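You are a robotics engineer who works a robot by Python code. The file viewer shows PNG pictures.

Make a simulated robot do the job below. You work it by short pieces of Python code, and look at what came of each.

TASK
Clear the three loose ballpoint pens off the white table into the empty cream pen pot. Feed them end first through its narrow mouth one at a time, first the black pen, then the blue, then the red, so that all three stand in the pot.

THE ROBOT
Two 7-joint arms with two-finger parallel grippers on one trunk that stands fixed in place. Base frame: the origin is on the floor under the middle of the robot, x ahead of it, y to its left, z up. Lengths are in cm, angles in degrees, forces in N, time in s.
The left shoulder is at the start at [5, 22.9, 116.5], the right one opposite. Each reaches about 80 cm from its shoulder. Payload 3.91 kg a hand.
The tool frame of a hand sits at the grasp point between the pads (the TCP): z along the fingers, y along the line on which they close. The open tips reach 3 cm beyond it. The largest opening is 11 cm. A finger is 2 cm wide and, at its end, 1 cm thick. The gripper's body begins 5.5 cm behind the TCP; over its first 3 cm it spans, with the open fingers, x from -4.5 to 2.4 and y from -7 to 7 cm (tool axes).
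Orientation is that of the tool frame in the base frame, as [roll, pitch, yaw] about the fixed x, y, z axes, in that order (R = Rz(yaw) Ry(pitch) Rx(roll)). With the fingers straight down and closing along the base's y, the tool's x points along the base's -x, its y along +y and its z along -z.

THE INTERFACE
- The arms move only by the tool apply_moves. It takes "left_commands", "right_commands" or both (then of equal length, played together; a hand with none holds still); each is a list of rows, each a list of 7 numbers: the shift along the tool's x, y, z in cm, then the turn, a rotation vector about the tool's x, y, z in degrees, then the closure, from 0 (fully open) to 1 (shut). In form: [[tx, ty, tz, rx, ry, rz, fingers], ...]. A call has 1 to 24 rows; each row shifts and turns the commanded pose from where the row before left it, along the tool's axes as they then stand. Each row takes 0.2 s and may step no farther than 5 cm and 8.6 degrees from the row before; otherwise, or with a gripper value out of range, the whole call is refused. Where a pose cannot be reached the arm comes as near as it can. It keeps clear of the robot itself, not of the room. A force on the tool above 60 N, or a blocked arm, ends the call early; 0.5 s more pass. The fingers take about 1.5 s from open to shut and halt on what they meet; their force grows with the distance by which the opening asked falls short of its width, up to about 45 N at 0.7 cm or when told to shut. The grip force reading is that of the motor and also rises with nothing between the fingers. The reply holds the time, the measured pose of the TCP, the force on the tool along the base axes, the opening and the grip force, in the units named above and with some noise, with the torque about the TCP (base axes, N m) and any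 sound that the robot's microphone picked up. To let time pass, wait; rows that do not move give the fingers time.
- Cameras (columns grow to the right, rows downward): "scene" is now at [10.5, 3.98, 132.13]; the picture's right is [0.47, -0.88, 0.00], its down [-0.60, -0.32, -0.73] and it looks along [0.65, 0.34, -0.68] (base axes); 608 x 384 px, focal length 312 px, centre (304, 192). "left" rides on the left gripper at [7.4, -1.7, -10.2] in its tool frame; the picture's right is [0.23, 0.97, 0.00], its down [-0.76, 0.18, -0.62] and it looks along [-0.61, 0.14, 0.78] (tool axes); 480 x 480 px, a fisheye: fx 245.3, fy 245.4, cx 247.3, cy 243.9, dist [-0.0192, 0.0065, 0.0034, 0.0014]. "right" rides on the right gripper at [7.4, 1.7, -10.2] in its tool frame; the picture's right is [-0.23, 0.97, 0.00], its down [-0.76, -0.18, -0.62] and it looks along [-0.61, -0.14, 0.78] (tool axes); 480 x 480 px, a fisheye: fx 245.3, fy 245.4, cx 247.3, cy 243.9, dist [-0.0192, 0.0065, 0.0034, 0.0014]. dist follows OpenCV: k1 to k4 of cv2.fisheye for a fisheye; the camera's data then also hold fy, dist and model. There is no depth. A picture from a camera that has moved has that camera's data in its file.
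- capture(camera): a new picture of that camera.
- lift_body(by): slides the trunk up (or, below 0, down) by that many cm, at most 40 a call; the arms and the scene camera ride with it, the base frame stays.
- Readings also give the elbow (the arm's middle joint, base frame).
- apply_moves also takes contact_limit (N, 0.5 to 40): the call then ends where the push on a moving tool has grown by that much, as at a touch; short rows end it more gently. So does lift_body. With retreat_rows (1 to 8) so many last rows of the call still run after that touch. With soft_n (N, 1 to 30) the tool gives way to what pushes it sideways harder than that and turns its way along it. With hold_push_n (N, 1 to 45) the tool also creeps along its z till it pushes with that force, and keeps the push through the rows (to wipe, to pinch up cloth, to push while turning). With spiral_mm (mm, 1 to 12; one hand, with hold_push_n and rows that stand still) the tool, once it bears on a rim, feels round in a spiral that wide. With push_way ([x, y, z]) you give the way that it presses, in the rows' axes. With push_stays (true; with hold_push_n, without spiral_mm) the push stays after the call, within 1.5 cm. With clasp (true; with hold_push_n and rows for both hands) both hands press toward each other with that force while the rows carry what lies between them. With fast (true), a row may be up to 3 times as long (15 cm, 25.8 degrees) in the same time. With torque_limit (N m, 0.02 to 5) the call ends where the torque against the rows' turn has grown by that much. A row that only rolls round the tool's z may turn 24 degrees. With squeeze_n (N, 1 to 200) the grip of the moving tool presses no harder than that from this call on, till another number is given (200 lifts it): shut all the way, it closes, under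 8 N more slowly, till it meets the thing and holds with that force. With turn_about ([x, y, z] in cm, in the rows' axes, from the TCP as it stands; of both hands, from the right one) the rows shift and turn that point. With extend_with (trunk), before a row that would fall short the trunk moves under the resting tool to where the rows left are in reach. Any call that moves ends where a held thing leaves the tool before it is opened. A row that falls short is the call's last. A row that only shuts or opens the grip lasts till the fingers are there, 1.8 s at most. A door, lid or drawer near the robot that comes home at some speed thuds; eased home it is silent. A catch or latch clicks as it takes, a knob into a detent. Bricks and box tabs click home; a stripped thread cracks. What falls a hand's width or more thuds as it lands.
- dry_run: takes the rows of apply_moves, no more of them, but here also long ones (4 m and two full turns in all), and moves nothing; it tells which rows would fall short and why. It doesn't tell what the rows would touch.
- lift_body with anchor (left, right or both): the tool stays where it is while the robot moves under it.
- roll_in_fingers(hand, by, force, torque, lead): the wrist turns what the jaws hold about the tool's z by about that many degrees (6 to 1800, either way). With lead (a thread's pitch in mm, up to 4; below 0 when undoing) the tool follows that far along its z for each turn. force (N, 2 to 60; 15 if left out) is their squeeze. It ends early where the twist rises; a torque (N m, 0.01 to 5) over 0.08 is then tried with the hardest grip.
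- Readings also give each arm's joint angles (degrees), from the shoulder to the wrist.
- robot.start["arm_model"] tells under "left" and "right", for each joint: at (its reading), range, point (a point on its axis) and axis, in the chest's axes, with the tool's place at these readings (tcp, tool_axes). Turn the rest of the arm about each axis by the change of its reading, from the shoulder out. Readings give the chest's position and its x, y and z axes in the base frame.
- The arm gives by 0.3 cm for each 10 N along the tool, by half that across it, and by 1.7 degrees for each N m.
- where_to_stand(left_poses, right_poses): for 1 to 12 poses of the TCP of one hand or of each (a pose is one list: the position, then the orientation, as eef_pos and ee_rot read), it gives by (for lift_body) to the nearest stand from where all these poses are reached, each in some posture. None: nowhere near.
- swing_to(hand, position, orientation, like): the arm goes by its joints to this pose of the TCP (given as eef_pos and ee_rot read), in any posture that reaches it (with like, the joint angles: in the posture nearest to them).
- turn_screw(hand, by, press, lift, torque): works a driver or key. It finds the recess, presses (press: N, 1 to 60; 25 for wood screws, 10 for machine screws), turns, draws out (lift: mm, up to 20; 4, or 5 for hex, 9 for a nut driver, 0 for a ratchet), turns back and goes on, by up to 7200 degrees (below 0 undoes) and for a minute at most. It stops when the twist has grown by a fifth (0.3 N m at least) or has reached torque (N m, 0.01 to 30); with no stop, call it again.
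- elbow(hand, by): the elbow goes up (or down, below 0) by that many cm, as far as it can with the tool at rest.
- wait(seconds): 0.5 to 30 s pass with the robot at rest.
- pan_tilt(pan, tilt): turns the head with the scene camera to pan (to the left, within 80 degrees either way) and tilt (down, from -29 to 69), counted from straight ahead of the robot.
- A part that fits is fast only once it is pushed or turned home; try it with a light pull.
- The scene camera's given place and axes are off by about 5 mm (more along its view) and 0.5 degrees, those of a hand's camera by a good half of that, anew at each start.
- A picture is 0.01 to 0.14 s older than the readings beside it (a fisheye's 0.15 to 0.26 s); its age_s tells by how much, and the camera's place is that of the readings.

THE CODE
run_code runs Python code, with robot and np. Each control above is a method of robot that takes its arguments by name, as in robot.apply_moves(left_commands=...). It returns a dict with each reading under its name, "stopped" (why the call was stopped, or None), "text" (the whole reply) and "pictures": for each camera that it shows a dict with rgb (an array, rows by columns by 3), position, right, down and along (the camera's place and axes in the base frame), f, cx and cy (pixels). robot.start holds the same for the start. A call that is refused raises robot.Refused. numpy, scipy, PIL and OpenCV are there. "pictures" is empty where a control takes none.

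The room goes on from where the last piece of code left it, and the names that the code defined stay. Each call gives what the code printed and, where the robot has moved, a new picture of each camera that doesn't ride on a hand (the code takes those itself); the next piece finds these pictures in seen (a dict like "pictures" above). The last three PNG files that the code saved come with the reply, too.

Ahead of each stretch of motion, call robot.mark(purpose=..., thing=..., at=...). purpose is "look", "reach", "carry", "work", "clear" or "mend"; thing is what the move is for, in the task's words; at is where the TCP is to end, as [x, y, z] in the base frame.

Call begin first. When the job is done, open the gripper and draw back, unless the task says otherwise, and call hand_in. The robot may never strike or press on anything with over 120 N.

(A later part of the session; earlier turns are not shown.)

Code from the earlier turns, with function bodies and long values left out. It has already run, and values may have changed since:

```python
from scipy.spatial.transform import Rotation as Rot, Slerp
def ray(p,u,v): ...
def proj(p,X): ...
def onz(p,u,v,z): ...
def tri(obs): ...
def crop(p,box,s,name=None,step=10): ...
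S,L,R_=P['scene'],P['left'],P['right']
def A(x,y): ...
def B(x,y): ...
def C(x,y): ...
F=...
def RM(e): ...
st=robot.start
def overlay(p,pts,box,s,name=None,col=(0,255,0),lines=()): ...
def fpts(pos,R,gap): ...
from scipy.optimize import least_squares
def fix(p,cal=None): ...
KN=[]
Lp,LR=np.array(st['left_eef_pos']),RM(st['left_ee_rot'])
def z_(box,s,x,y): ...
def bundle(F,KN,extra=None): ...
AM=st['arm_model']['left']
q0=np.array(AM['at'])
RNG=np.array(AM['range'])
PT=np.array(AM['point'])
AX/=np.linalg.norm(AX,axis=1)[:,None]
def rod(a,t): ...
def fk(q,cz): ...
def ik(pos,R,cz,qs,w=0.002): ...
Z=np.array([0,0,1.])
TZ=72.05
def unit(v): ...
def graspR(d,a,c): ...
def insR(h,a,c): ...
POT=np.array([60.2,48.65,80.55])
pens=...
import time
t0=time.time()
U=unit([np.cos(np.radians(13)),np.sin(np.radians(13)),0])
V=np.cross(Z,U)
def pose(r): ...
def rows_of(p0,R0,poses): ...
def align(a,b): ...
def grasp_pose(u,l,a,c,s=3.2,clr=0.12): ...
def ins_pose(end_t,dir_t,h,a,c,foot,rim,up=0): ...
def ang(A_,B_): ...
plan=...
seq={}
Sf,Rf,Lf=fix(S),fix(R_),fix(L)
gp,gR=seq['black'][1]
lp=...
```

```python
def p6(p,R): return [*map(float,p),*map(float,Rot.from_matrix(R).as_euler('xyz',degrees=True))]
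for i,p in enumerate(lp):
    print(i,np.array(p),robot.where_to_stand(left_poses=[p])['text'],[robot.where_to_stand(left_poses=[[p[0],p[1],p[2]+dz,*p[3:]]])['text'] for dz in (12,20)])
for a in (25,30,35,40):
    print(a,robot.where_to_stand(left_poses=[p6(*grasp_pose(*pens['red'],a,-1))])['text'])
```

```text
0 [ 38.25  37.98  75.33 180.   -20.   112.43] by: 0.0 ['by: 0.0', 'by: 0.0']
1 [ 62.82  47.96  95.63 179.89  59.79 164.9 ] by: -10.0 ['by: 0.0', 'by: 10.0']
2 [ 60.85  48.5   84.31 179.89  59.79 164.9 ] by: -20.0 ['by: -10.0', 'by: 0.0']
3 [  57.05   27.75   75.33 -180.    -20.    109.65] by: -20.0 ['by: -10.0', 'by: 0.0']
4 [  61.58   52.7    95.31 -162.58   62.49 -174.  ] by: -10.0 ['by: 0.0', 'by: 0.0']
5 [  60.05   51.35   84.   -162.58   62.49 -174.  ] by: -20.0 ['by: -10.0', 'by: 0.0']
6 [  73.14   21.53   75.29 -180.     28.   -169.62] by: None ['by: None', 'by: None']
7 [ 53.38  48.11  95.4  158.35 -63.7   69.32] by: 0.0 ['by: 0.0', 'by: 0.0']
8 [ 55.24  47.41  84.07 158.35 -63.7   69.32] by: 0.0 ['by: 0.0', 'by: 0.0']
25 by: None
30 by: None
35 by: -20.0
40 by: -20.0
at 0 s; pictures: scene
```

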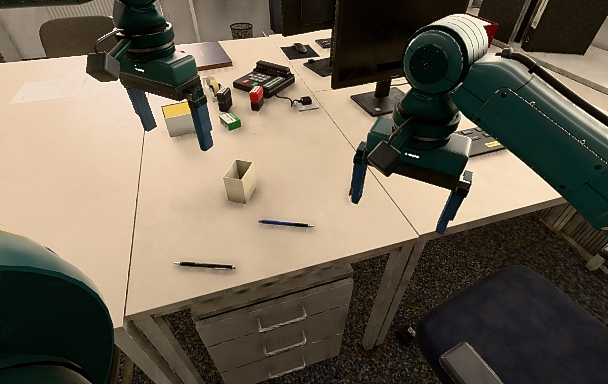

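```python
gp,gR=seq['black'][1]
hov=gp+8*Z
q,e=ik(hov,gR,96.5,np.array([75,68,-78,113,80,-111,-26.])); print(q.round(),e,fk(q,96.5)[2][3])
print(np.array([fk(q0+(q-q0)*t,116.5)[0] for t in np.linspace(0,1,6)]))
def show(r):
    print({k:r[k] for k in ('stopped','time','left_eef_pos','left_ee_rot','left_force','left_finger_gap','left_grip_force','left_joint angles','left_elbow','chest position')})
    for ln in r['text'].splitlines():
        if not ln.startswith(('time','left_','right_','trunk','chest','head')): print('  >>',ln)
robot.mark(purpose='reach',thing='black pen',at=[float(x) for x in gp])
pp=p6(hov+20*Z,gR)
r=robot.swing_to(hand='left',position=pp[:3],orientation=pp[3:],like=[float(x) for x in q]); show(r)
def cap(c):
    global r
    r=robot.capture(camera=c); p=r['pictures'][c]; p['cam']=c
    if 'left_eef_pos' in r: p['tool']=pose(r); p['gap']=r['left_finger_gap']
    return p
p0,R0=pose(r)
plan['red']=(36,-1,50,(-1.2,.4),(-2.4,1.2))
n='red';(a,c,h,foot,rim)=plan[n];u,l=pens[n]; gp_,gR_=grasp_pose(u,l,a,c); et=gR_.T@(l-gp_); dt=gR_.T@unit(l-u)
seq[n]=[(gp_+6*Z,gR_),(gp_,gR_),(gp_+8*Z,gR_),ins_pose(et,dt,h,a,c,foot,rim,11.5),ins_pose(et,dt,h,a,c,foot,rim,0)]
for dz in (12,16,20):
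    ps=[(p+dz*Z,R,.7) for n in seq for p,R in seq[n]+[seq[n][3]]]
    print(dz,robot.dry_run(left_commands=rows_of(p0,R0,ps))['text'])
time.sleep(.3)
L1=cap('left'); print(r.keys()); crop(L1,(0,0,480,480),2,'a.png',40)
```

```text
[  94.   69.  -85.  113.   86. -115.  -26.] 0.0013363845492086338 [17.9  51.19 97.48]
[[ 39.8   41.8  107.08]
 [ 35.45  46.55 105.36]
 [ 33.41  46.63 102.16]
 [ 34.01  43.74  99.97]
 [ 36.05  40.19 100.25]
 [ 38.25  37.98 103.33]]
{'stopped': None, 'time': 4.4, 'left_eef_pos': [38.23, 37.83, 103.39], 'left_ee_rot': [179.7, -19.9, 112.5], 'left_force': [0.5, -0.6, 0.0], 'left_finger_gap': 11.01, 'left_grip_force': 0.1, 'left_joint angles': [91.6, 69.2, -83.4, 113.0, 84.8, -115.3, -26.0], 'left_elbow': [18.28, 51.26, 117.17], 'chest position': [0.04, 0.01, 116.64]}
12 every row is in reach
16 every row is in reach
20 every row is in reach
dict_keys(['stopped', 'text', 'taken', 'pictures'])
at 4 s; pictures: scene, a.png
```

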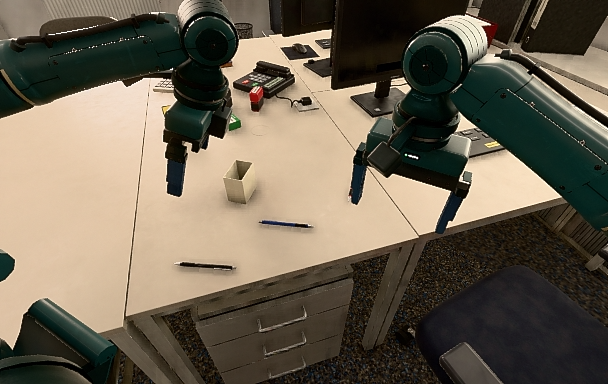

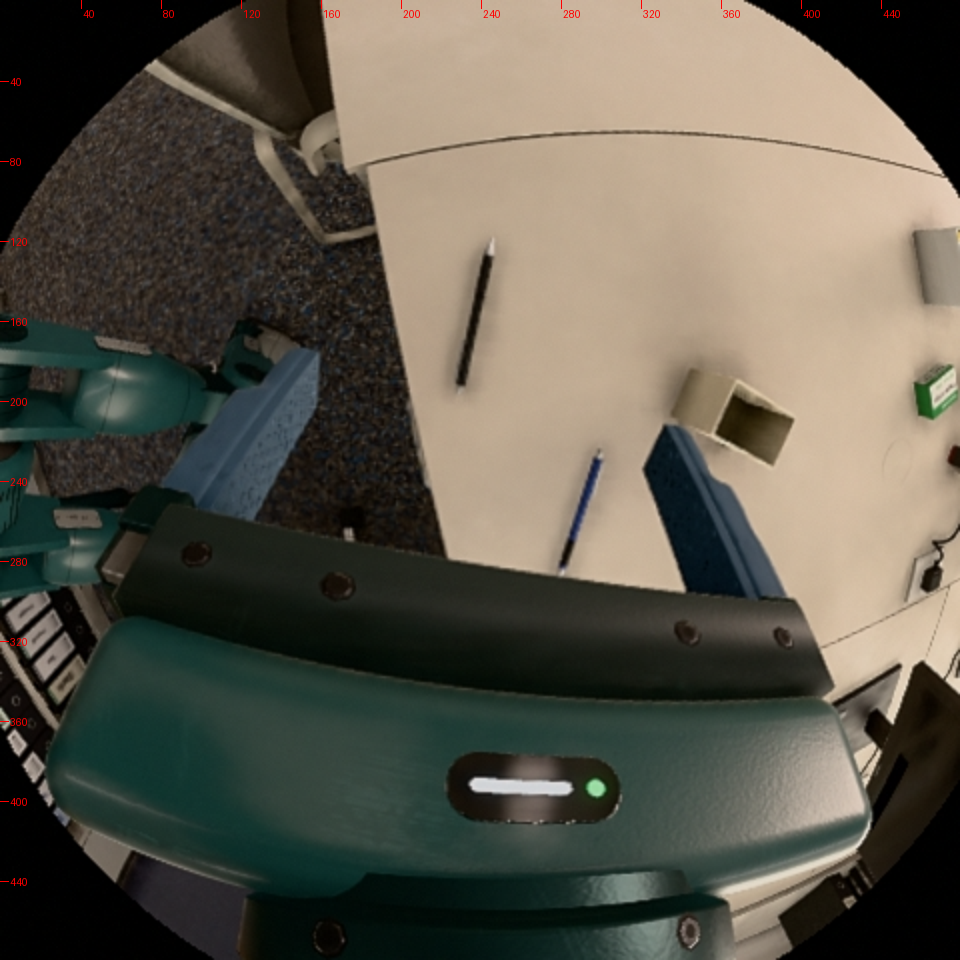

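```python
def cap(c):
    rr=robot.capture(camera=c); p=rr['pictures'][c]; p['cam']=c
    return p
r=robot.lift_body(by=-18); show(r); print(r['right_eef_pos'],r['right_force'],r['right_elbow'])
time.sleep(.3)
L2=cap('left'); S2=cap('scene')
crop(L1,(210,105,410,295),6,'a.png')
crop(L2,(0,0,480,300),3,'b.png',40)
crop(S2,(150,80,400,240),5,'c.png')
```

```text
{'stopped': None, 'time': 7.3, 'left_eef_pos': [38.2, 37.88, 85.48], 'left_ee_rot': [179.9, -19.9, 112.4], 'left_force': [0.4, 0.7, 0.1], 'left_finger_gap': 11.01, 'left_grip_force': 0.0, 'left_joint angles': [94.2, 69.1, -85.7, 112.6, 85.8, -115.1, -26.2], 'left_elbow': [17.97, 50.93, 99.57], 'chest position': [0.05, -0.1, 98.35]}
[44.57, 6.36, 84.5] [0.2, -0.7, 0.1] [35.44, -20.34, 92.92]
at 7 s; pictures: scene, a.png, b.png, c.png
```

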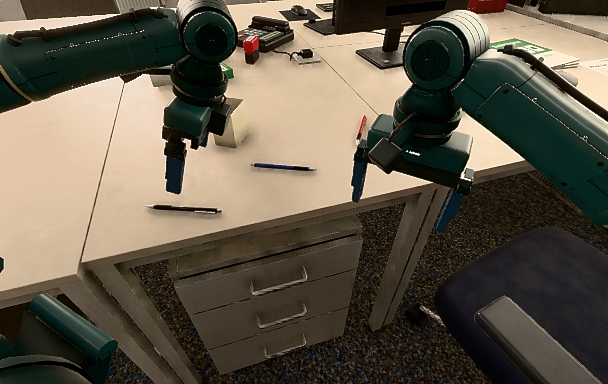

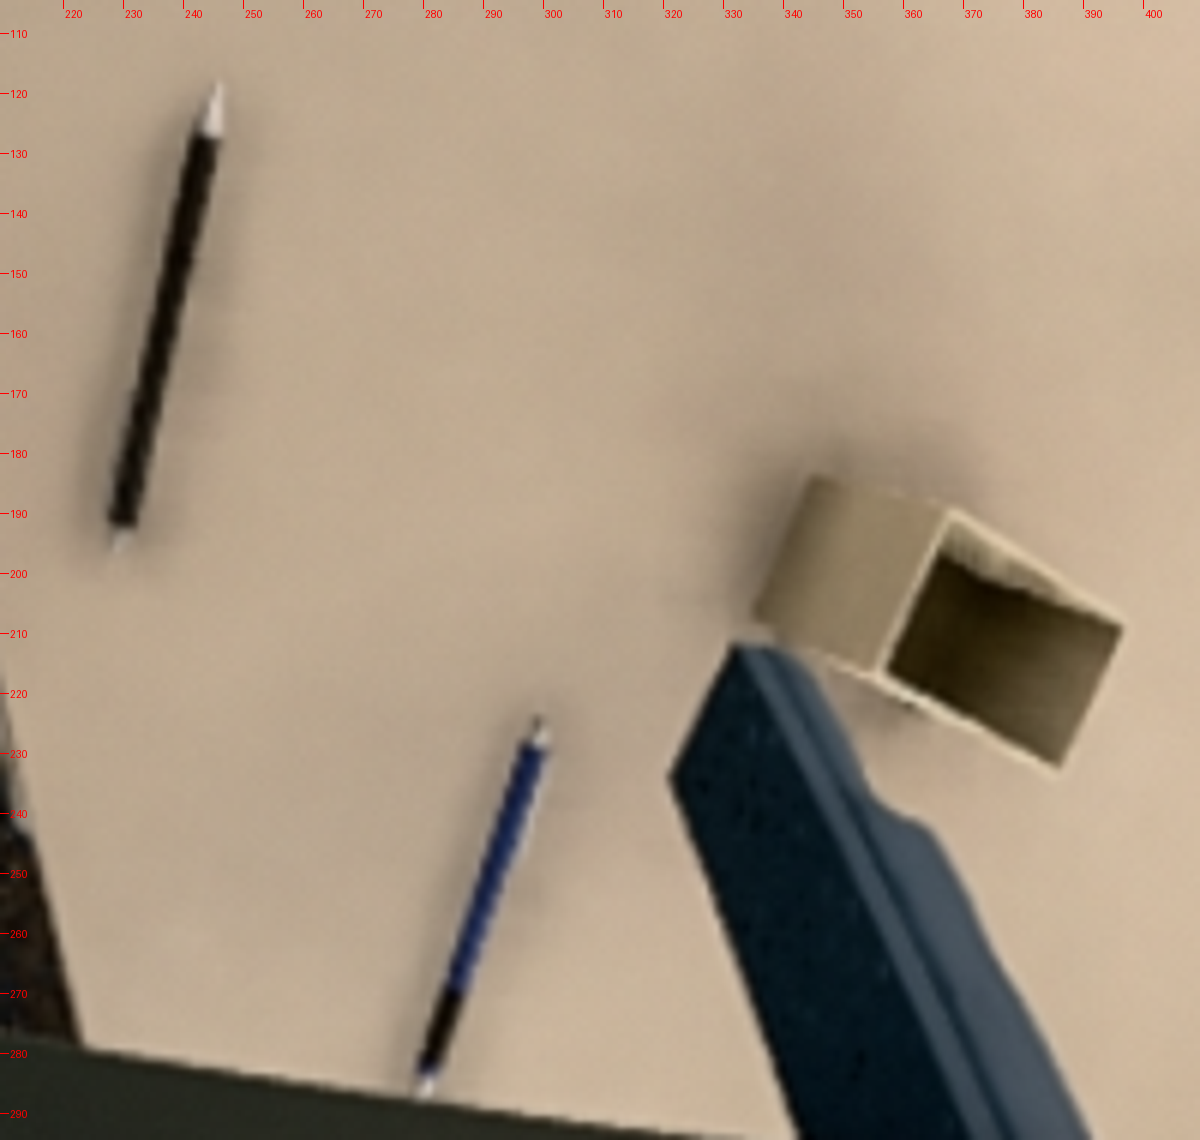

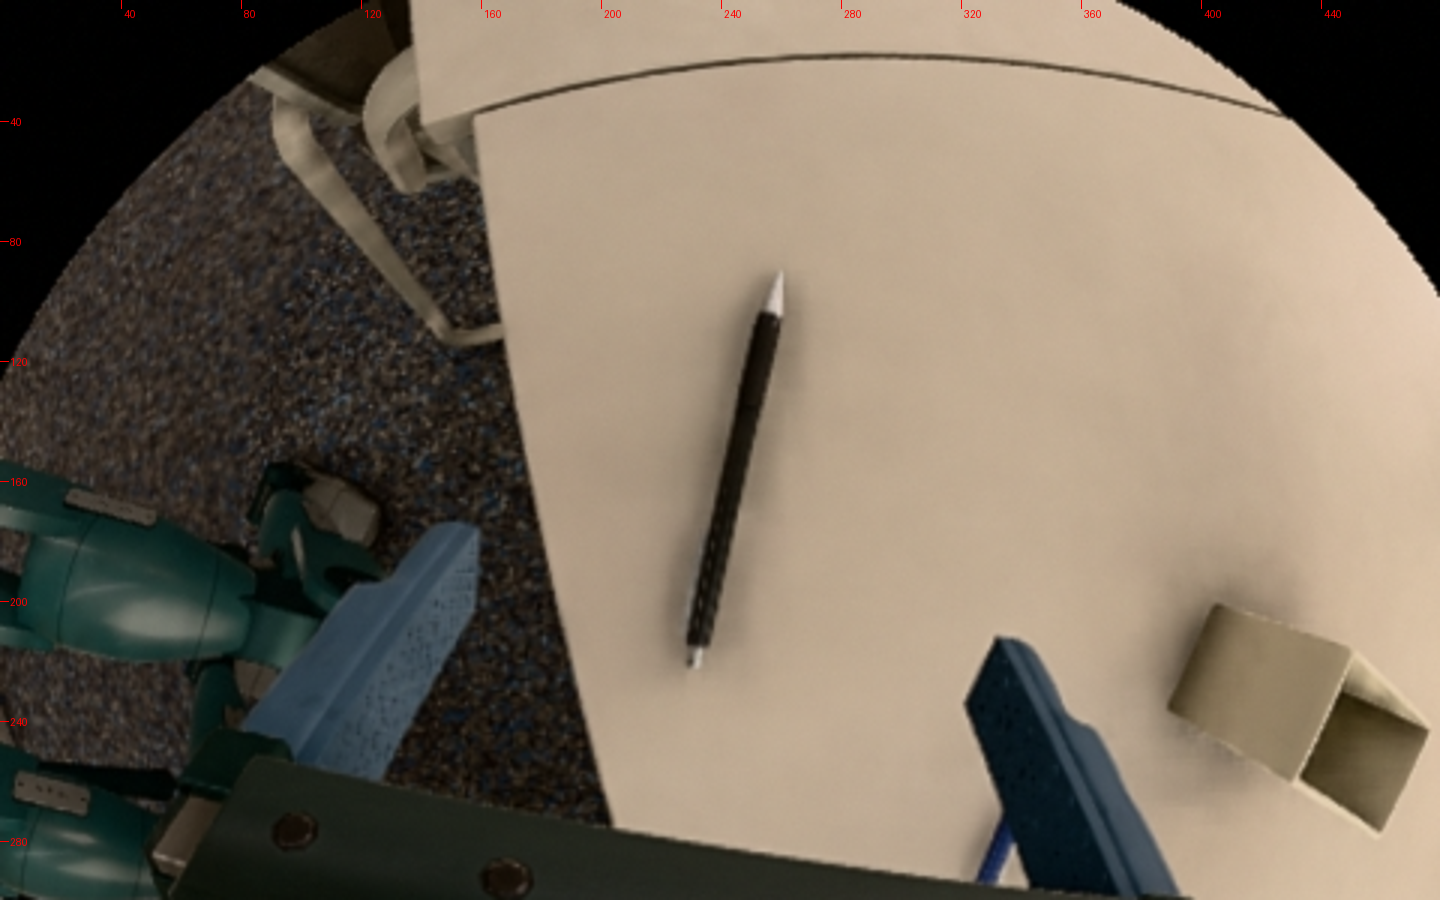

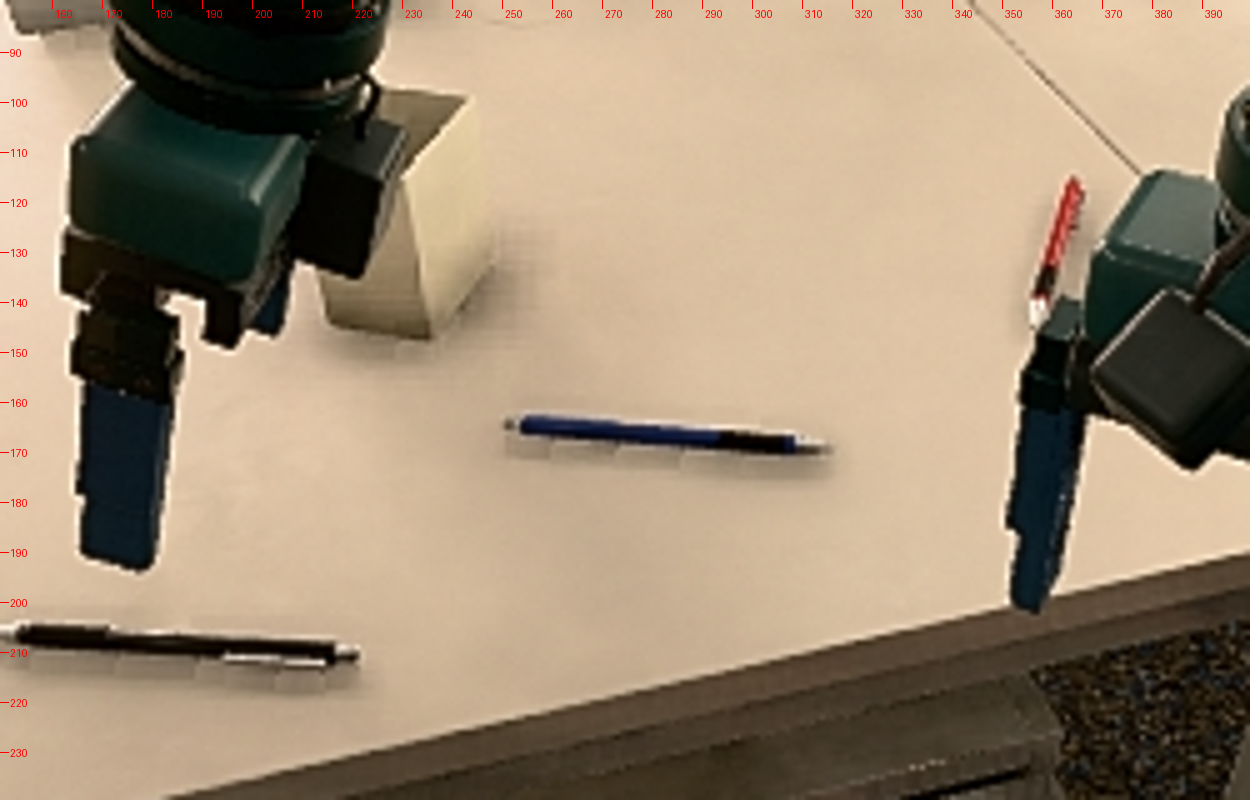

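```python
def D(x,y): return (L1,*z_((210,105),6,x,y))
def E(x,y): return (L2,*z_((0,0),3,x,y))
def G(x,y): return (S2,*z_((150,80),5,x,y))
F['black tip']+=[D(220,78),E(781,268)]
F['black cone']+=[D(208,134),E(770,314),G(17,634)]
F['black back']+=[D(118,554),E(693,668),G(361,656)]
F['black barrel end']=[A(432,702),B(557,147),D(123,527),E(697,646),G(335,654)]
F['blue back']+=[D(541,717),G(503,425)]
F['blue grip']+=[D(455,988),G(719,438)]
F['blue tip']+=[G(834,448)]
F['blue cone']=[A(888,453),D(428,1078),G(795,444),C(224,635)]
F['pot top near right']+=[D(875,677),E(1294,783),G(399,177)]
F['pot top near left']+=[D(950,507),E(1352,650)]
F['pot top far left']+=[D(1127,623),E(1431,728)]
F['pot top far right']+=[D(1058,775),E(1380,835),G(471,94)]
F['pot bot near right']+=[D(752,617),E(1168,708),G(431,339)]
F['pot bot near left']+=[D(813,472),E(1215,602),G(328,327)]
F['red cone']+=[G(1040,299)]
F['red grip']+=[G(1050,266)]
F['tc1']+=[(L1,*z_((0,0),2,367,164)),E(475,113)]
W=bundle(F,KN)
print(onz(fix(S2),*G(1077,176)[1:],72.55),onz(fix(S2),*G(1034,328)[1:],72.55))
crop(L2,(205,80,285,230),7,'a.png')
```

```text
{'scene': array([ 0.34, -0.28,  0.8 , -0.07,  0.31,  0.15]), 'left': array([ 0.14, -0.06,  0.11, -0.17,  0.16,  0.13]), 'right': array([-0.14, -0.08,  0.66,  0.05,  0.19, -0.33])} rms 0.5948342031641907
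black tip [33.75 49.   72.29] [0.2, 1.0, 0.4, 0.5]
black cone [34.4  47.37 72.34] [0.3, 0.3, 0.5, 0.2, 0.4]
black back [39.32 35.6  72.27] [0.3, 0.5, 0.2, 0.4, 0.5, 0.7]
blue back [53.22 38.83 72.26] [0.1, 0.5, 0.4, 0.6, 0.3]
blue grip [56.4  29.98 72.49] [0.1, 0.2, 0.1, 0.3, 0.3]
blue tip [57.91 25.23 72.69] [0.4, 0.2, 0.2]
pot top near right [57.1  45.55 80.47] [0.4, 0.5, 0.3, 0.5, 0.2, 0.4]
pot top near left [56.09 50.63 80.29] [0.1, 0.9, 0.6, 0.1]
pot top far left [63.45 52.16 80.47] [0.2, 0.4, 0.1, 0.5, 0.3]
pot top far right [64.44 47.24 80.58] [0.5, 0.6, 0.5, 0.3, 0.2, 0.4]
pot bot near right [57.11 45.6  72.03] [0.3, 0.3, 0.1, 0.0, 0.3, 0.3]
pot bot near left [55.98 50.68 71.92] [0.1, 0.4, 0.1, 0.2, 0.6, 0.3]
pot bot far right [64.39 47.15 72.17] [2.4, 0.6]
red cone [72.56 21.53 72.46] [0.2, 0.8, 0.3, 0.5]
red grip [75.78 22.11 72.34] [0.5, 0.3, 0.4]
red tip [69.78 20.78 73.22] [0.3, 0.2]
tc2 [67.81  1.44 71.77] [0.5, 0.4, 0.5]
tc1 [20.39 48.77 71.76] [0.1, 0.2, 0.2, 0.3]
black barrel end [38.98 36.38 72.35] [0.4, 0.3, 0.4, 0.5, 0.3]
blue cone [57.62 26.89 72.44] [0.3, 0.4, 0.1, 0.4]
[0.4, 0.7, 2.1, 1.9, 1.0, 0.5, 0.7, 0.8, 0.7, 1.0, 0.6, 0.5, 1.3]
[84.56 23.85 72.55] [70.23 20.92 72.55]
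at 7 s; pictures: a.png
```

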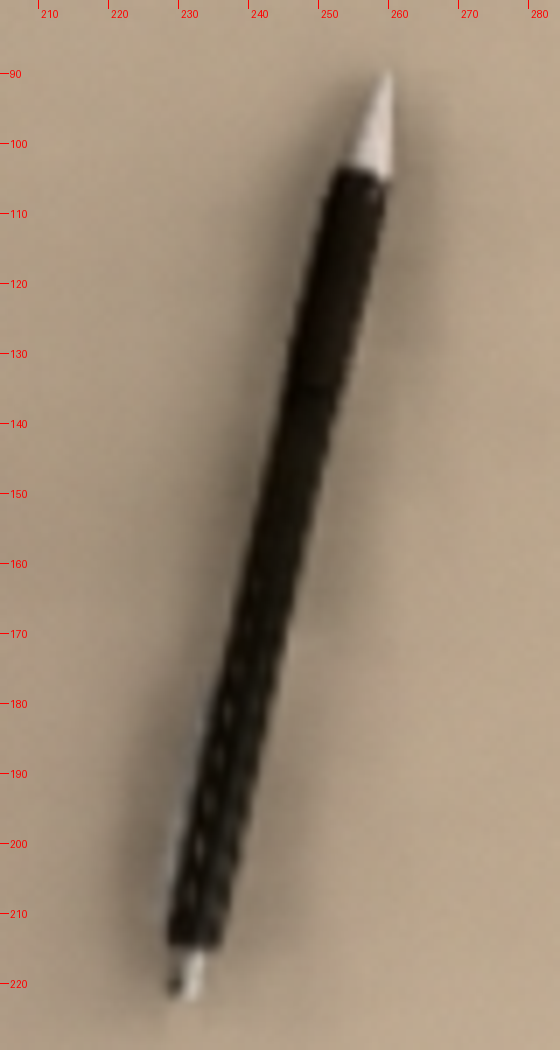

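```python
TZ=71.9
POT=np.mean([W[k] for k in W if k.startswith('pot top')],0)
U=unit(np.r_[(W['pot top far left']+W['pot top far right']-W['pot top near left']-W['pot top near right'])[:2],0]);V=np.cross(Z,U)
print(POT,U)
pens['black']=(W['black back'],W['black tip'])
def clos(gap): return float(np.clip(1-gap/11,0,1))
def ease(t): return t*t*(3-2*t)
def line(p0,R0,p1,R1,n,g,f=ease):
    rv=Rot.from_matrix(R0.T@R1).as_rotvec()
    return [(p0+(p1-p0)*f(t),R0@Rot.from_rotvec(rv*f(t)).as_matrix(),g) for t in np.arange(1,n+1)/n]
gp,gR=grasp_pose(*pens['black'],20,1,s=3.3,clr=0.0); print(gp)
robot.mark(purpose='reach',thing='black pen',at=[float(x) for x in gp])
p0,R0=pose(r)
r=robot.apply_moves(left_commands=rows_of(p0,R0,line(p0,R0,gp+0.6*Z,gR,8,clos(3)))); show(r)
time.sleep(.3); L3=cap('left')
p0,R0=pose(r)
overlay(fix(L3),fpts(p0,R0,r['left_finger_gap'])+list(pens['black']),(140,20,360,300),4,'a.png')
```

```text
[60.27 48.9  80.45] [0.98 0.21 0.  ]
[38.2  38.29 75.06]
{'stopped': None, 'time': 9.2, 'left_eef_pos': [38.3, 38.37, 75.45], 'left_ee_rot': [179.9, -19.9, 112.5], 'left_force': [-0.1, -0.4, -0.4], 'left_finger_gap': 3.04, 'left_grip_force': 0.1, 'left_joint angles': [82.5, 69.6, -90.5, 112.3, 76.3, -102.1, -25.0], 'left_elbow': [17.18, 51.31, 96.4], 'chest position': [0.06, -0.1, 98.35]}
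  >> left joints allow a turn about the tool's z of: [140.0, -200.0]
at 9 s; pictures: scene, a.png
```

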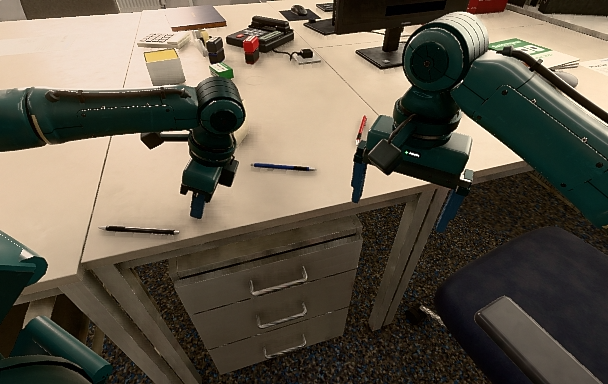

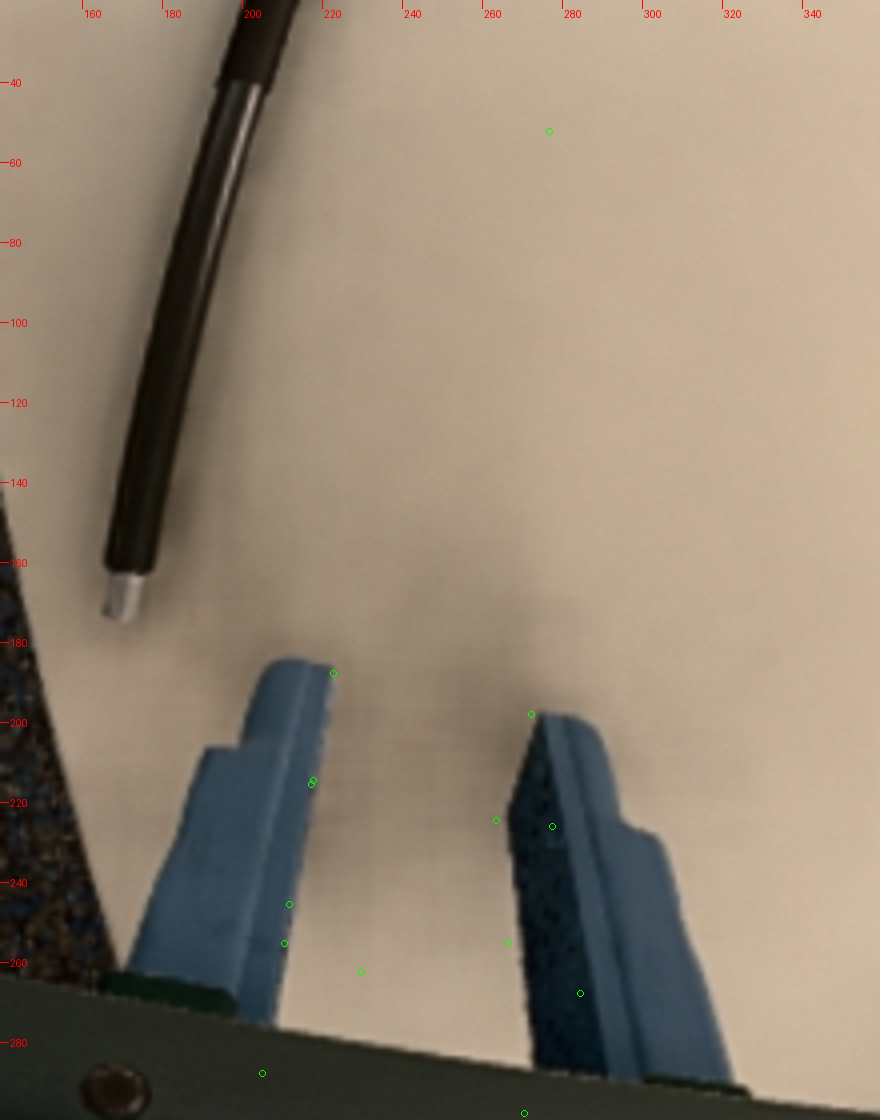

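```python
print(r['text'])
time.sleep(1)
L4=cap('left');S4=cap('scene')
crop(L4,(0,0,480,300),3,'a.png',40)
crop(S4,(80,150,330,270),5,'b.png')
```

```text
time: 9.2
left_eef_pos: [38.3, 38.37, 75.45]
left_ee_rot: [179.9, -19.9, 112.5]
left_force: [-0.1, -0.4, -0.4]
left_moment: [0.01, 0.0, 0.0]
left_finger_gap: 3.04
left_grip_force: 0.1
left_joint angles: [82.5, 69.6, -90.5, 112.3, 76.3, -102.1, -25.0]
left_elbow: [17.18, 51.31, 96.4]
right_eef_pos: [44.53, 6.29, 84.38]
right_ee_rot: [-180.0, 0.0, 180.0]
right_force: [0.6, 0.0, 0.6]
right_moment: [0.0, -0.03, -0.01]
right_finger_gap: 10.97
right_grip_force: 0.0
right_joint angles: [78.5, -1.4, -65.7, 79.4, 73.1, -111.4, 75.1]
right_elbow: [35.44, -20.34, 92.92]
left joints allow a turn about the tool's z of: [140.0, -200.0]
trunk travel left (down, up): [-20.5, 29.8]
chest position: [0.06, -0.1, 98.35]
chest axes: [[1.0, 0.0, 0.0], [0.0, 1.0, 0.0], [0.0, 0.0, 1.0]]
head pan, tilt: [27.8, 42.9]
at 9 s; pictures: a.png, b.png
```

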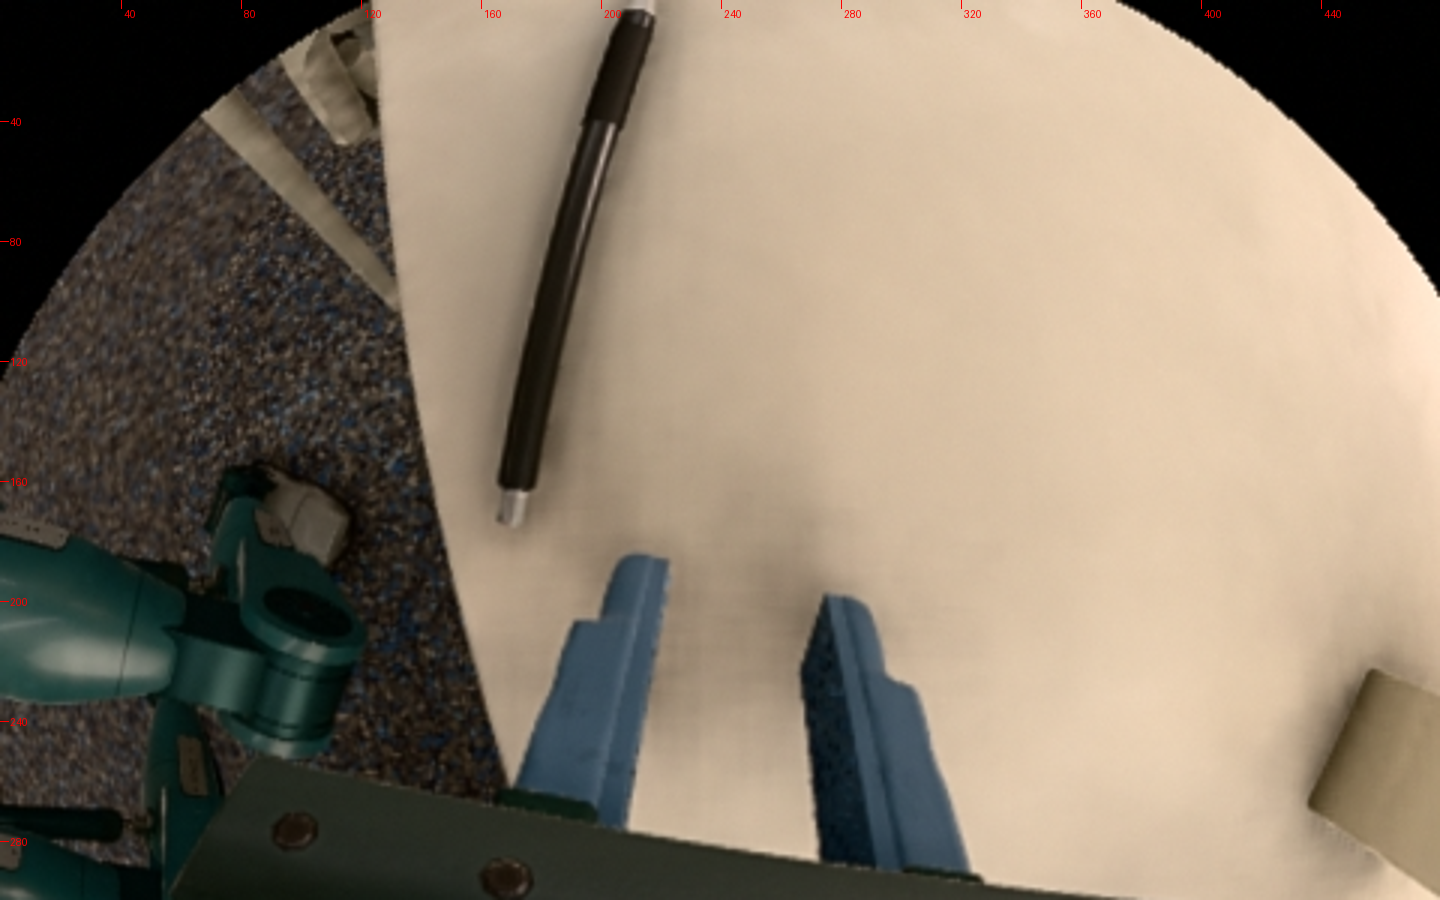

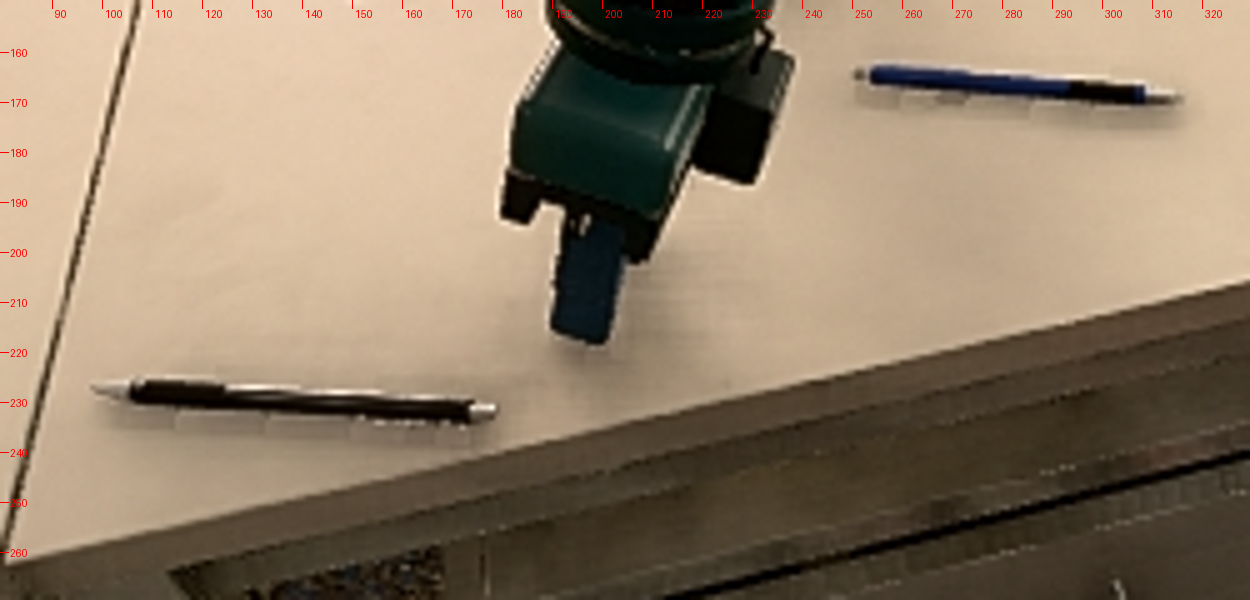

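```python
def H4(x,y): return (L4,*z_((0,0),3,x,y))
def I4(x,y): return (S4,*z_((80,150),5,x,y))
F['b2 back']=[H4(510,526),I4(497,411)]
F['b2 barrel']=[H4(516,489),I4(472,411)]
F['b2 grip']=[H4(603,121),I4(225,395)]
F['b2 cone']=[H4(638,10),I4(129,390)]
F['pot bot near right']+=[H4(1307,805)]
F['pot bot near left']+=[H4(1370,667)]
W=bundle(F,KN)
d=unit(np.r_[(W['b2 cone']-W['b2 barrel'])[:2],0]); print(d)
pens['black']=(W['b2 back'],W['b2 back']+14.5*d)
gp,gR=grasp_pose(*pens['black'],20,1,s=3.3,clr=0.0); print(gp)
p0,R0=pose(r)
print(robot.dry_run(left_commands=rows_of(p0,R0,[(p0+3*Z,R0,.7),(gp+3*Z,gR,.7),(gp-.3*Z,gR,.7),(gp+8*Z,gR,.7),(*seq['black'][3],.7),(*seq['black'][4],.7)]))['text'])
```

```text
{'scene': array([ 0.52, -0.23,  0.93, -0.04,  0.21,  0.09]), 'left': array([ 0.16, -0.09,  0.01, -0.27,  0.13,  0.12]), 'right': array([-0.12, -0.1 ,  0.67, -0.03,  0.12, -0.34])} rms 1.3113437575891826
black tip [33.76 49.03 72.24] [0.7, 1.0, 0.4, 0.8]
black cone [34.42 47.4  72.25] [0.1, 0.1, 0.4, 0.5, 0.1]
black back [39.36 35.58 72.2 ] [0.1, 0.3, 0.2, 0.3, 0.6, 1.1]
blue back [53.29 38.81 72.18] [0.1, 0.5, 0.5, 0.6, 0.3]
blue grip [56.46 29.94 72.45] [0.2, 0.2, 0.1, 0.2, 0.3]
blue tip [57.98 25.21 72.63] [0.5, 0.2, 0.2]
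pot top near right [57.2  45.59 80.42] [0.2, 0.5, 0.5, 0.5, 0.4, 0.5]
pot top near left [56.13 50.67 80.3 ] [0.5, 0.9, 0.6, 0.3]
pot top far left [63.55 52.21 80.44] [0.5, 0.3, 0.3, 0.5, 0.5]
pot top far right [64.56 47.27 80.53] [0.3, 0.6, 0.7, 0.3, 0.4, 0.4]
pot bot near right [57.28 45.64 71.78] [0.0, 0.2, 0.4, 0.1, 0.9, 0.6, 1.6]
pot bot near left [56.14 50.75 71.65] [0.2, 0.3, 0.4, 0.1, 1.4, 0.0, 1.0]
pot bot far right [64.54 47.23 72.01] [2.4, 0.6]
red cone [72.59 21.5  72.47] [0.3, 0.6, 0.4, 0.4]
red grip [75.83 22.08 72.34] [0.3, 0.4, 0.4]
red tip [70.04 20.83 72.98] [0.2, 0.2]
tc2 [67.76  1.45 71.91] [0.5, 0.4, 0.7]
tc1 [20.39 48.76 71.77] [0.8, 0.2, 0.2, 0.6]
black barrel end [39.02 36.36 72.26] [0.4, 0.2, 0.3, 0.6, 0.5]
blue cone [57.68 26.85 72.42] [0.3, 0.5, 0.2, 0.3]
b2 back [32.76 38.38 71.78] [0.3, 5.0]
b2 barrel [32.43 39.12 71.71] [0.3, 5.5]
b2 grip [28.92 47.3  71.66] [0.3, 5.3]
b2 cone [27.5  50.51 71.61] [0.4, 5.2]
[0.3, 1.1, 2.3, 2.5, 1.2, 0.3, 0.2, 0.4, 0.8, 1.1, 0.6, 0.5, 1.3]
[-0.4   0.92  0.  ]
[31.61 41.05 75.06]
every row is in reach
at 9 s; pictures: scene
```

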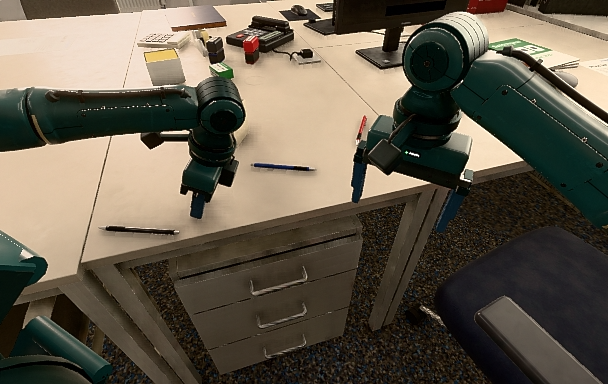

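```python
B2={k:F.pop(k) for k in list(F) if k.startswith('b2')}
W=bundle(F,KN)
for k,o in B2.items():
    print(k,[onz(fix(p),u,v,72.33) for p,u,v in o],tri([(fix(p),u,v) for p,u,v in o]))
for p in (S2,S4,L3,L4): print({k:v for k,v in p.items() if k in('position','right','down','along','age_s')})
for p in (L3,L4): print(R0.T@(p['position']-p0),R0.T@p['along'])
overlay(fix(S4),fpts(p0,R0,3.04)+[W['blue back'],W['blue cone'],W['tc1']],(70,150,330,275),5,'b.png',lines=[(W['tc1'],W['tc2'])])
overlay(fix(L4),[W['pot bot near right'],W['pot bot near left']],(0,0,480,300),3,'a.png',lines=[(W['tc1'],W['tc2'])])
```

```text
{'scene': array([ 0.31, -0.3 ,  0.78, -0.11,  0.36,  0.15]), 'left': array([ 0.15, -0.06,  0.09, -0.19,  0.16,  0.09]), 'right': array([-0.12, -0.09,  0.66,  0.01,  0.12, -0.34])} rms 0.6698163339474871
black tip [33.75 49.02 72.25] [0.3, 1.0, 0.4, 0.6]
black cone [34.4  47.38 72.31] [0.2, 0.2, 0.5, 0.2, 0.3]
black back [39.34 35.59 72.22] [0.3, 0.4, 0.1, 0.4, 0.5, 0.7]
blue back [53.26 38.83 72.18] [0.1, 0.5, 0.4, 0.6, 0.2]
blue grip [56.45 29.97 72.42] [0.1, 0.2, 0.1, 0.3, 0.2]
blue tip [57.95 25.21 72.63] [0.4, 0.2, 0.2]
pot top near right [57.16 45.58 80.42] [0.2, 0.5, 0.5, 0.5, 0.2, 0.5]
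pot top near left [56.11 50.66 80.27] [0.3, 0.9, 0.6, 0.2]
pot top far left [63.52 52.21 80.41] [0.4, 0.3, 0.3, 0.6, 0.4]
pot top far right [64.52 47.27 80.52] [0.3, 0.5, 0.6, 0.4, 0.2, 0.4]
pot bot near right [57.24 45.64 71.78] [0.1, 0.2, 0.4, 0.1, 0.8, 0.6, 1.9]
pot bot near left [56.1  50.73 71.68] [0.2, 0.3, 0.3, 0.2, 1.3, 0.1, 1.4]
pot bot far right [64.47 47.17 72.07] [2.4, 0.6]
red cone [72.64 21.5  72.38] [0.2, 0.7, 0.3, 0.5]
red grip [75.87 22.09 72.27] [0.5, 0.3, 0.4]
red tip [69.95 20.79 73.03] [0.3, 0.3]
tc2 [67.88  1.38 71.7 ] [0.4, 0.3, 0.5]
tc1 [20.38 48.76 71.75] [0.2, 0.2, 0.2, 0.4]
black barrel end [38.99 36.38 72.32] [0.3, 0.3, 0.4, 0.4, 0.2]
blue cone [57.67 26.88 72.37] [0.3, 0.5, 0.2, 0.4]
[0.3, 0.7, 2.2, 2.1, 0.9, 0.3, 0.6, 0.8, 0.8, 1.0, 0.6, 0.5, 1.3]
b2 back [array([32.9 , 38.45, 72.33]), array([32.  , 38.75, 72.33])] (array([32.48, 38.66, 72.12]), [0.46, 0.46])
b2 barrel [array([32.59, 39.17, 72.33]), array([31.61, 39.51, 72.33])] (array([32.12, 39.41, 72.07]), [0.5, 0.5])
b2 grip [array([29.25, 46.97, 72.33]), array([28.21, 47.58, 72.33])] (array([28.63, 47.63, 71.72]), [0.49, 0.49])
b2 cone [array([27.92, 49.99, 72.33]), array([26.84, 50.71, 72.33])] (array([27.21, 50.92, 71.58]), [0.47, 0.47])
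{'position': array([ 10.49,   3.98, 113.94]), 'right': array([ 0.47, -0.88,  0.  ]), 'down': array([-0.6 , -0.32, -0.73]), 'along': array([ 0.65,  0.34, -0.68]), 'age_s': 0.038}
{'position': array([ 10.5 ,   3.98, 113.94]), 'right': array([ 0.47, -0.88,  0.  ]), 'down': array([-0.6 , -0.32, -0.73]), 'along': array([ 0.65,  0.34, -0.68]), 'age_s': 0.035}
{'position': array([35.36, 40.94, 87.62]), 'right': array([0.82, 0.57, 0.08]), 'down': array([ 0.52, -0.79,  0.33]), 'along': array([ 0.25, -0.23, -0.94]), 'age_s': 0.198}
{'position': array([35.36, 40.94, 87.62]), 'right': array([0.82, 0.57, 0.08]), 'down': array([ 0.52, -0.79,  0.33]), 'along': array([ 0.25, -0.23, -0.94]), 'age_s': 0.198}
[  7.43  -1.71 -10.26] [-0.61  0.14  0.78]
[  7.43  -1.71 -10.26] [-0.61  0.14  0.78]
at 9 s; pictures: b.png, a.png
```

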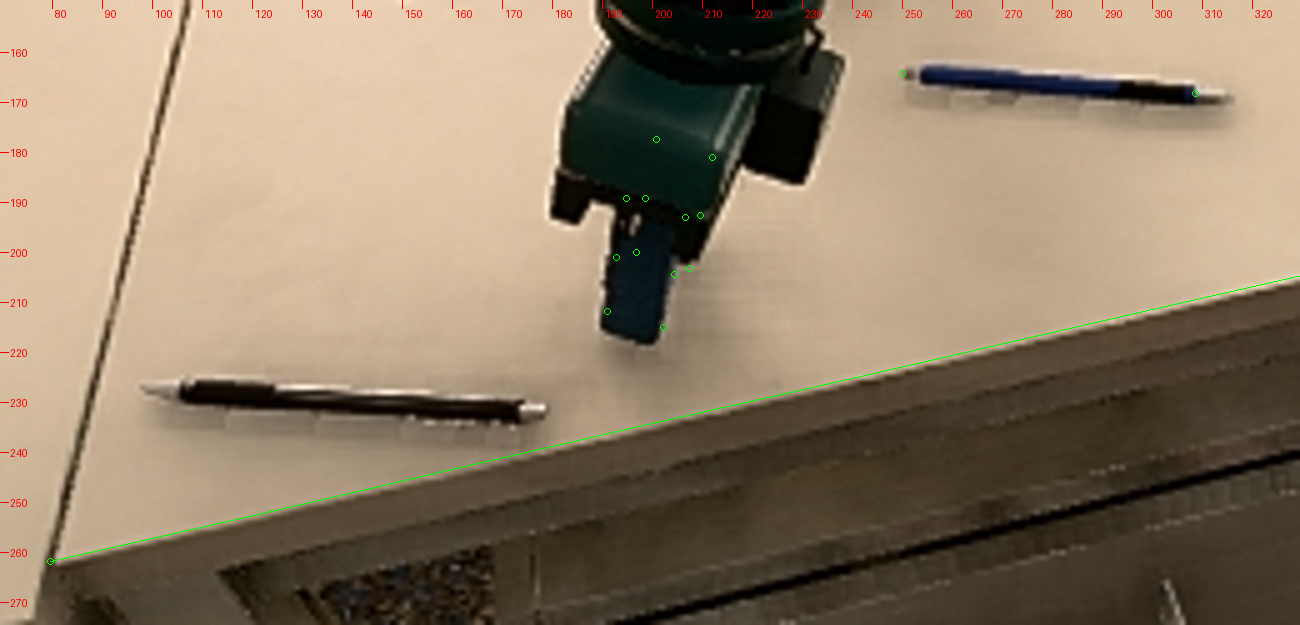

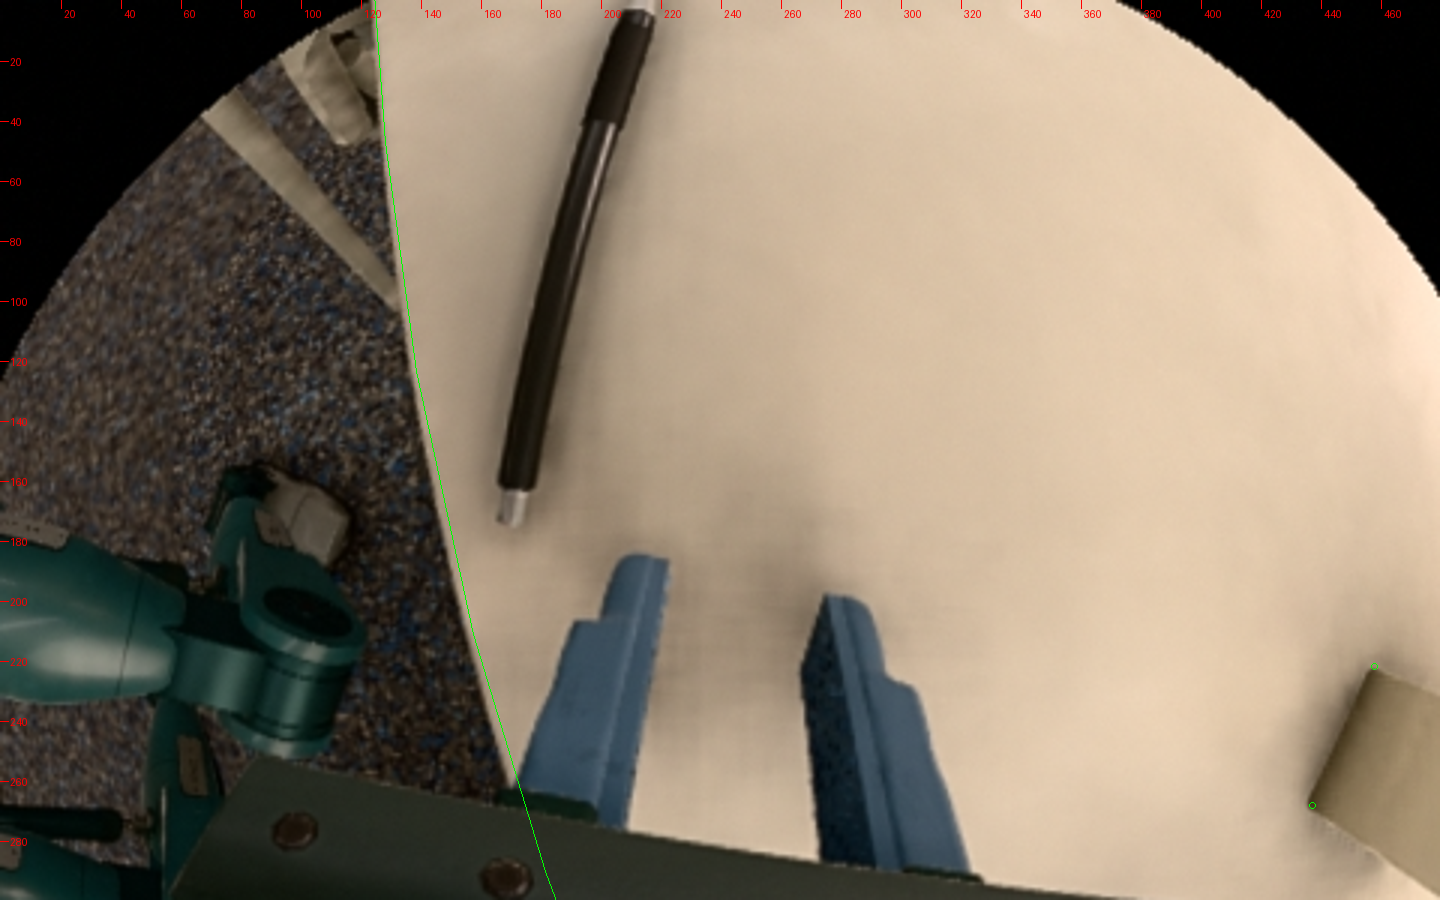

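```python
rr=robot.capture(camera='scene'); print(rr['taken'],rr['text'])
F['pot bot near right'].pop();F['pot bot near left'].pop()
import io,contextlib
with contextlib.redirect_stdout(io.StringIO()): W=bundle(F,KN)
b=onz(fix(S4),*B2['b2 back'][1][1:],72.33); cn=onz(fix(S4),*B2['b2 cone'][1][1:],72.33)
d=unit(cn-b); pens['black']=(b,b+14.5*d)
gp,gR=grasp_pose(*pens['black'],20,1,s=3.4,clr=0.0); print(gp)
def bez(Ps,t):
    Ps=[np.array(p,float) for p in Ps]
    while len(Ps)>1: Ps=[a+(b-a)*t for a,b in zip(Ps,Ps[1:])]
    return Ps[0]
def slerp(R0,R1,t): return R0@Rot.from_rotvec(Rot.from_matrix(R0.T@R1).as_rotvec()*t).as_matrix()
p0,R0=pose(r); e_=gp+2.0*Z
ps=[(bez([p0,p0+3*Z,e_+2*Z,e_],ease(t)),slerp(R0,gR,ease(t)),clos(3)) for t in np.arange(1,8)/7]
ps.append(ps[-1])
robot.mark(purpose='mend',thing='black pen',at=[float(x) for x in gp])
r=robot.apply_moves(left_commands=rows_of(p0,R0,ps)); show(r)
L5=cap('left'); p0,R0=pose(r)
overlay(fix(L5),fpts(p0,R0,r['left_finger_gap'])+list(pens['black']),(140,20,360,300),4,'a.png')
```

```text
taken
[30.81 41.54 75.06]
{'stopped': None, 'time': 11.0, 'left_eef_pos': [30.75, 41.47, 77.26], 'left_ee_rot': [-179.7, -20.3, 113.2], 'left_force': [-0.4, -0.1, 0.9], 'left_finger_gap': 3.04, 'left_grip_force': 0.1, 'left_joint angles': [82.1, 85.1, -88.7, 125.8, 77.0, -103.5, -26.5], 'left_elbow': [9.6, 53.88, 97.79], 'chest position': [0.06, -0.1, 98.35]}
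  >> left joints allow a turn about the tool's z of: [140.0, -190.0]
at 11 s; pictures: scene, a.png
```

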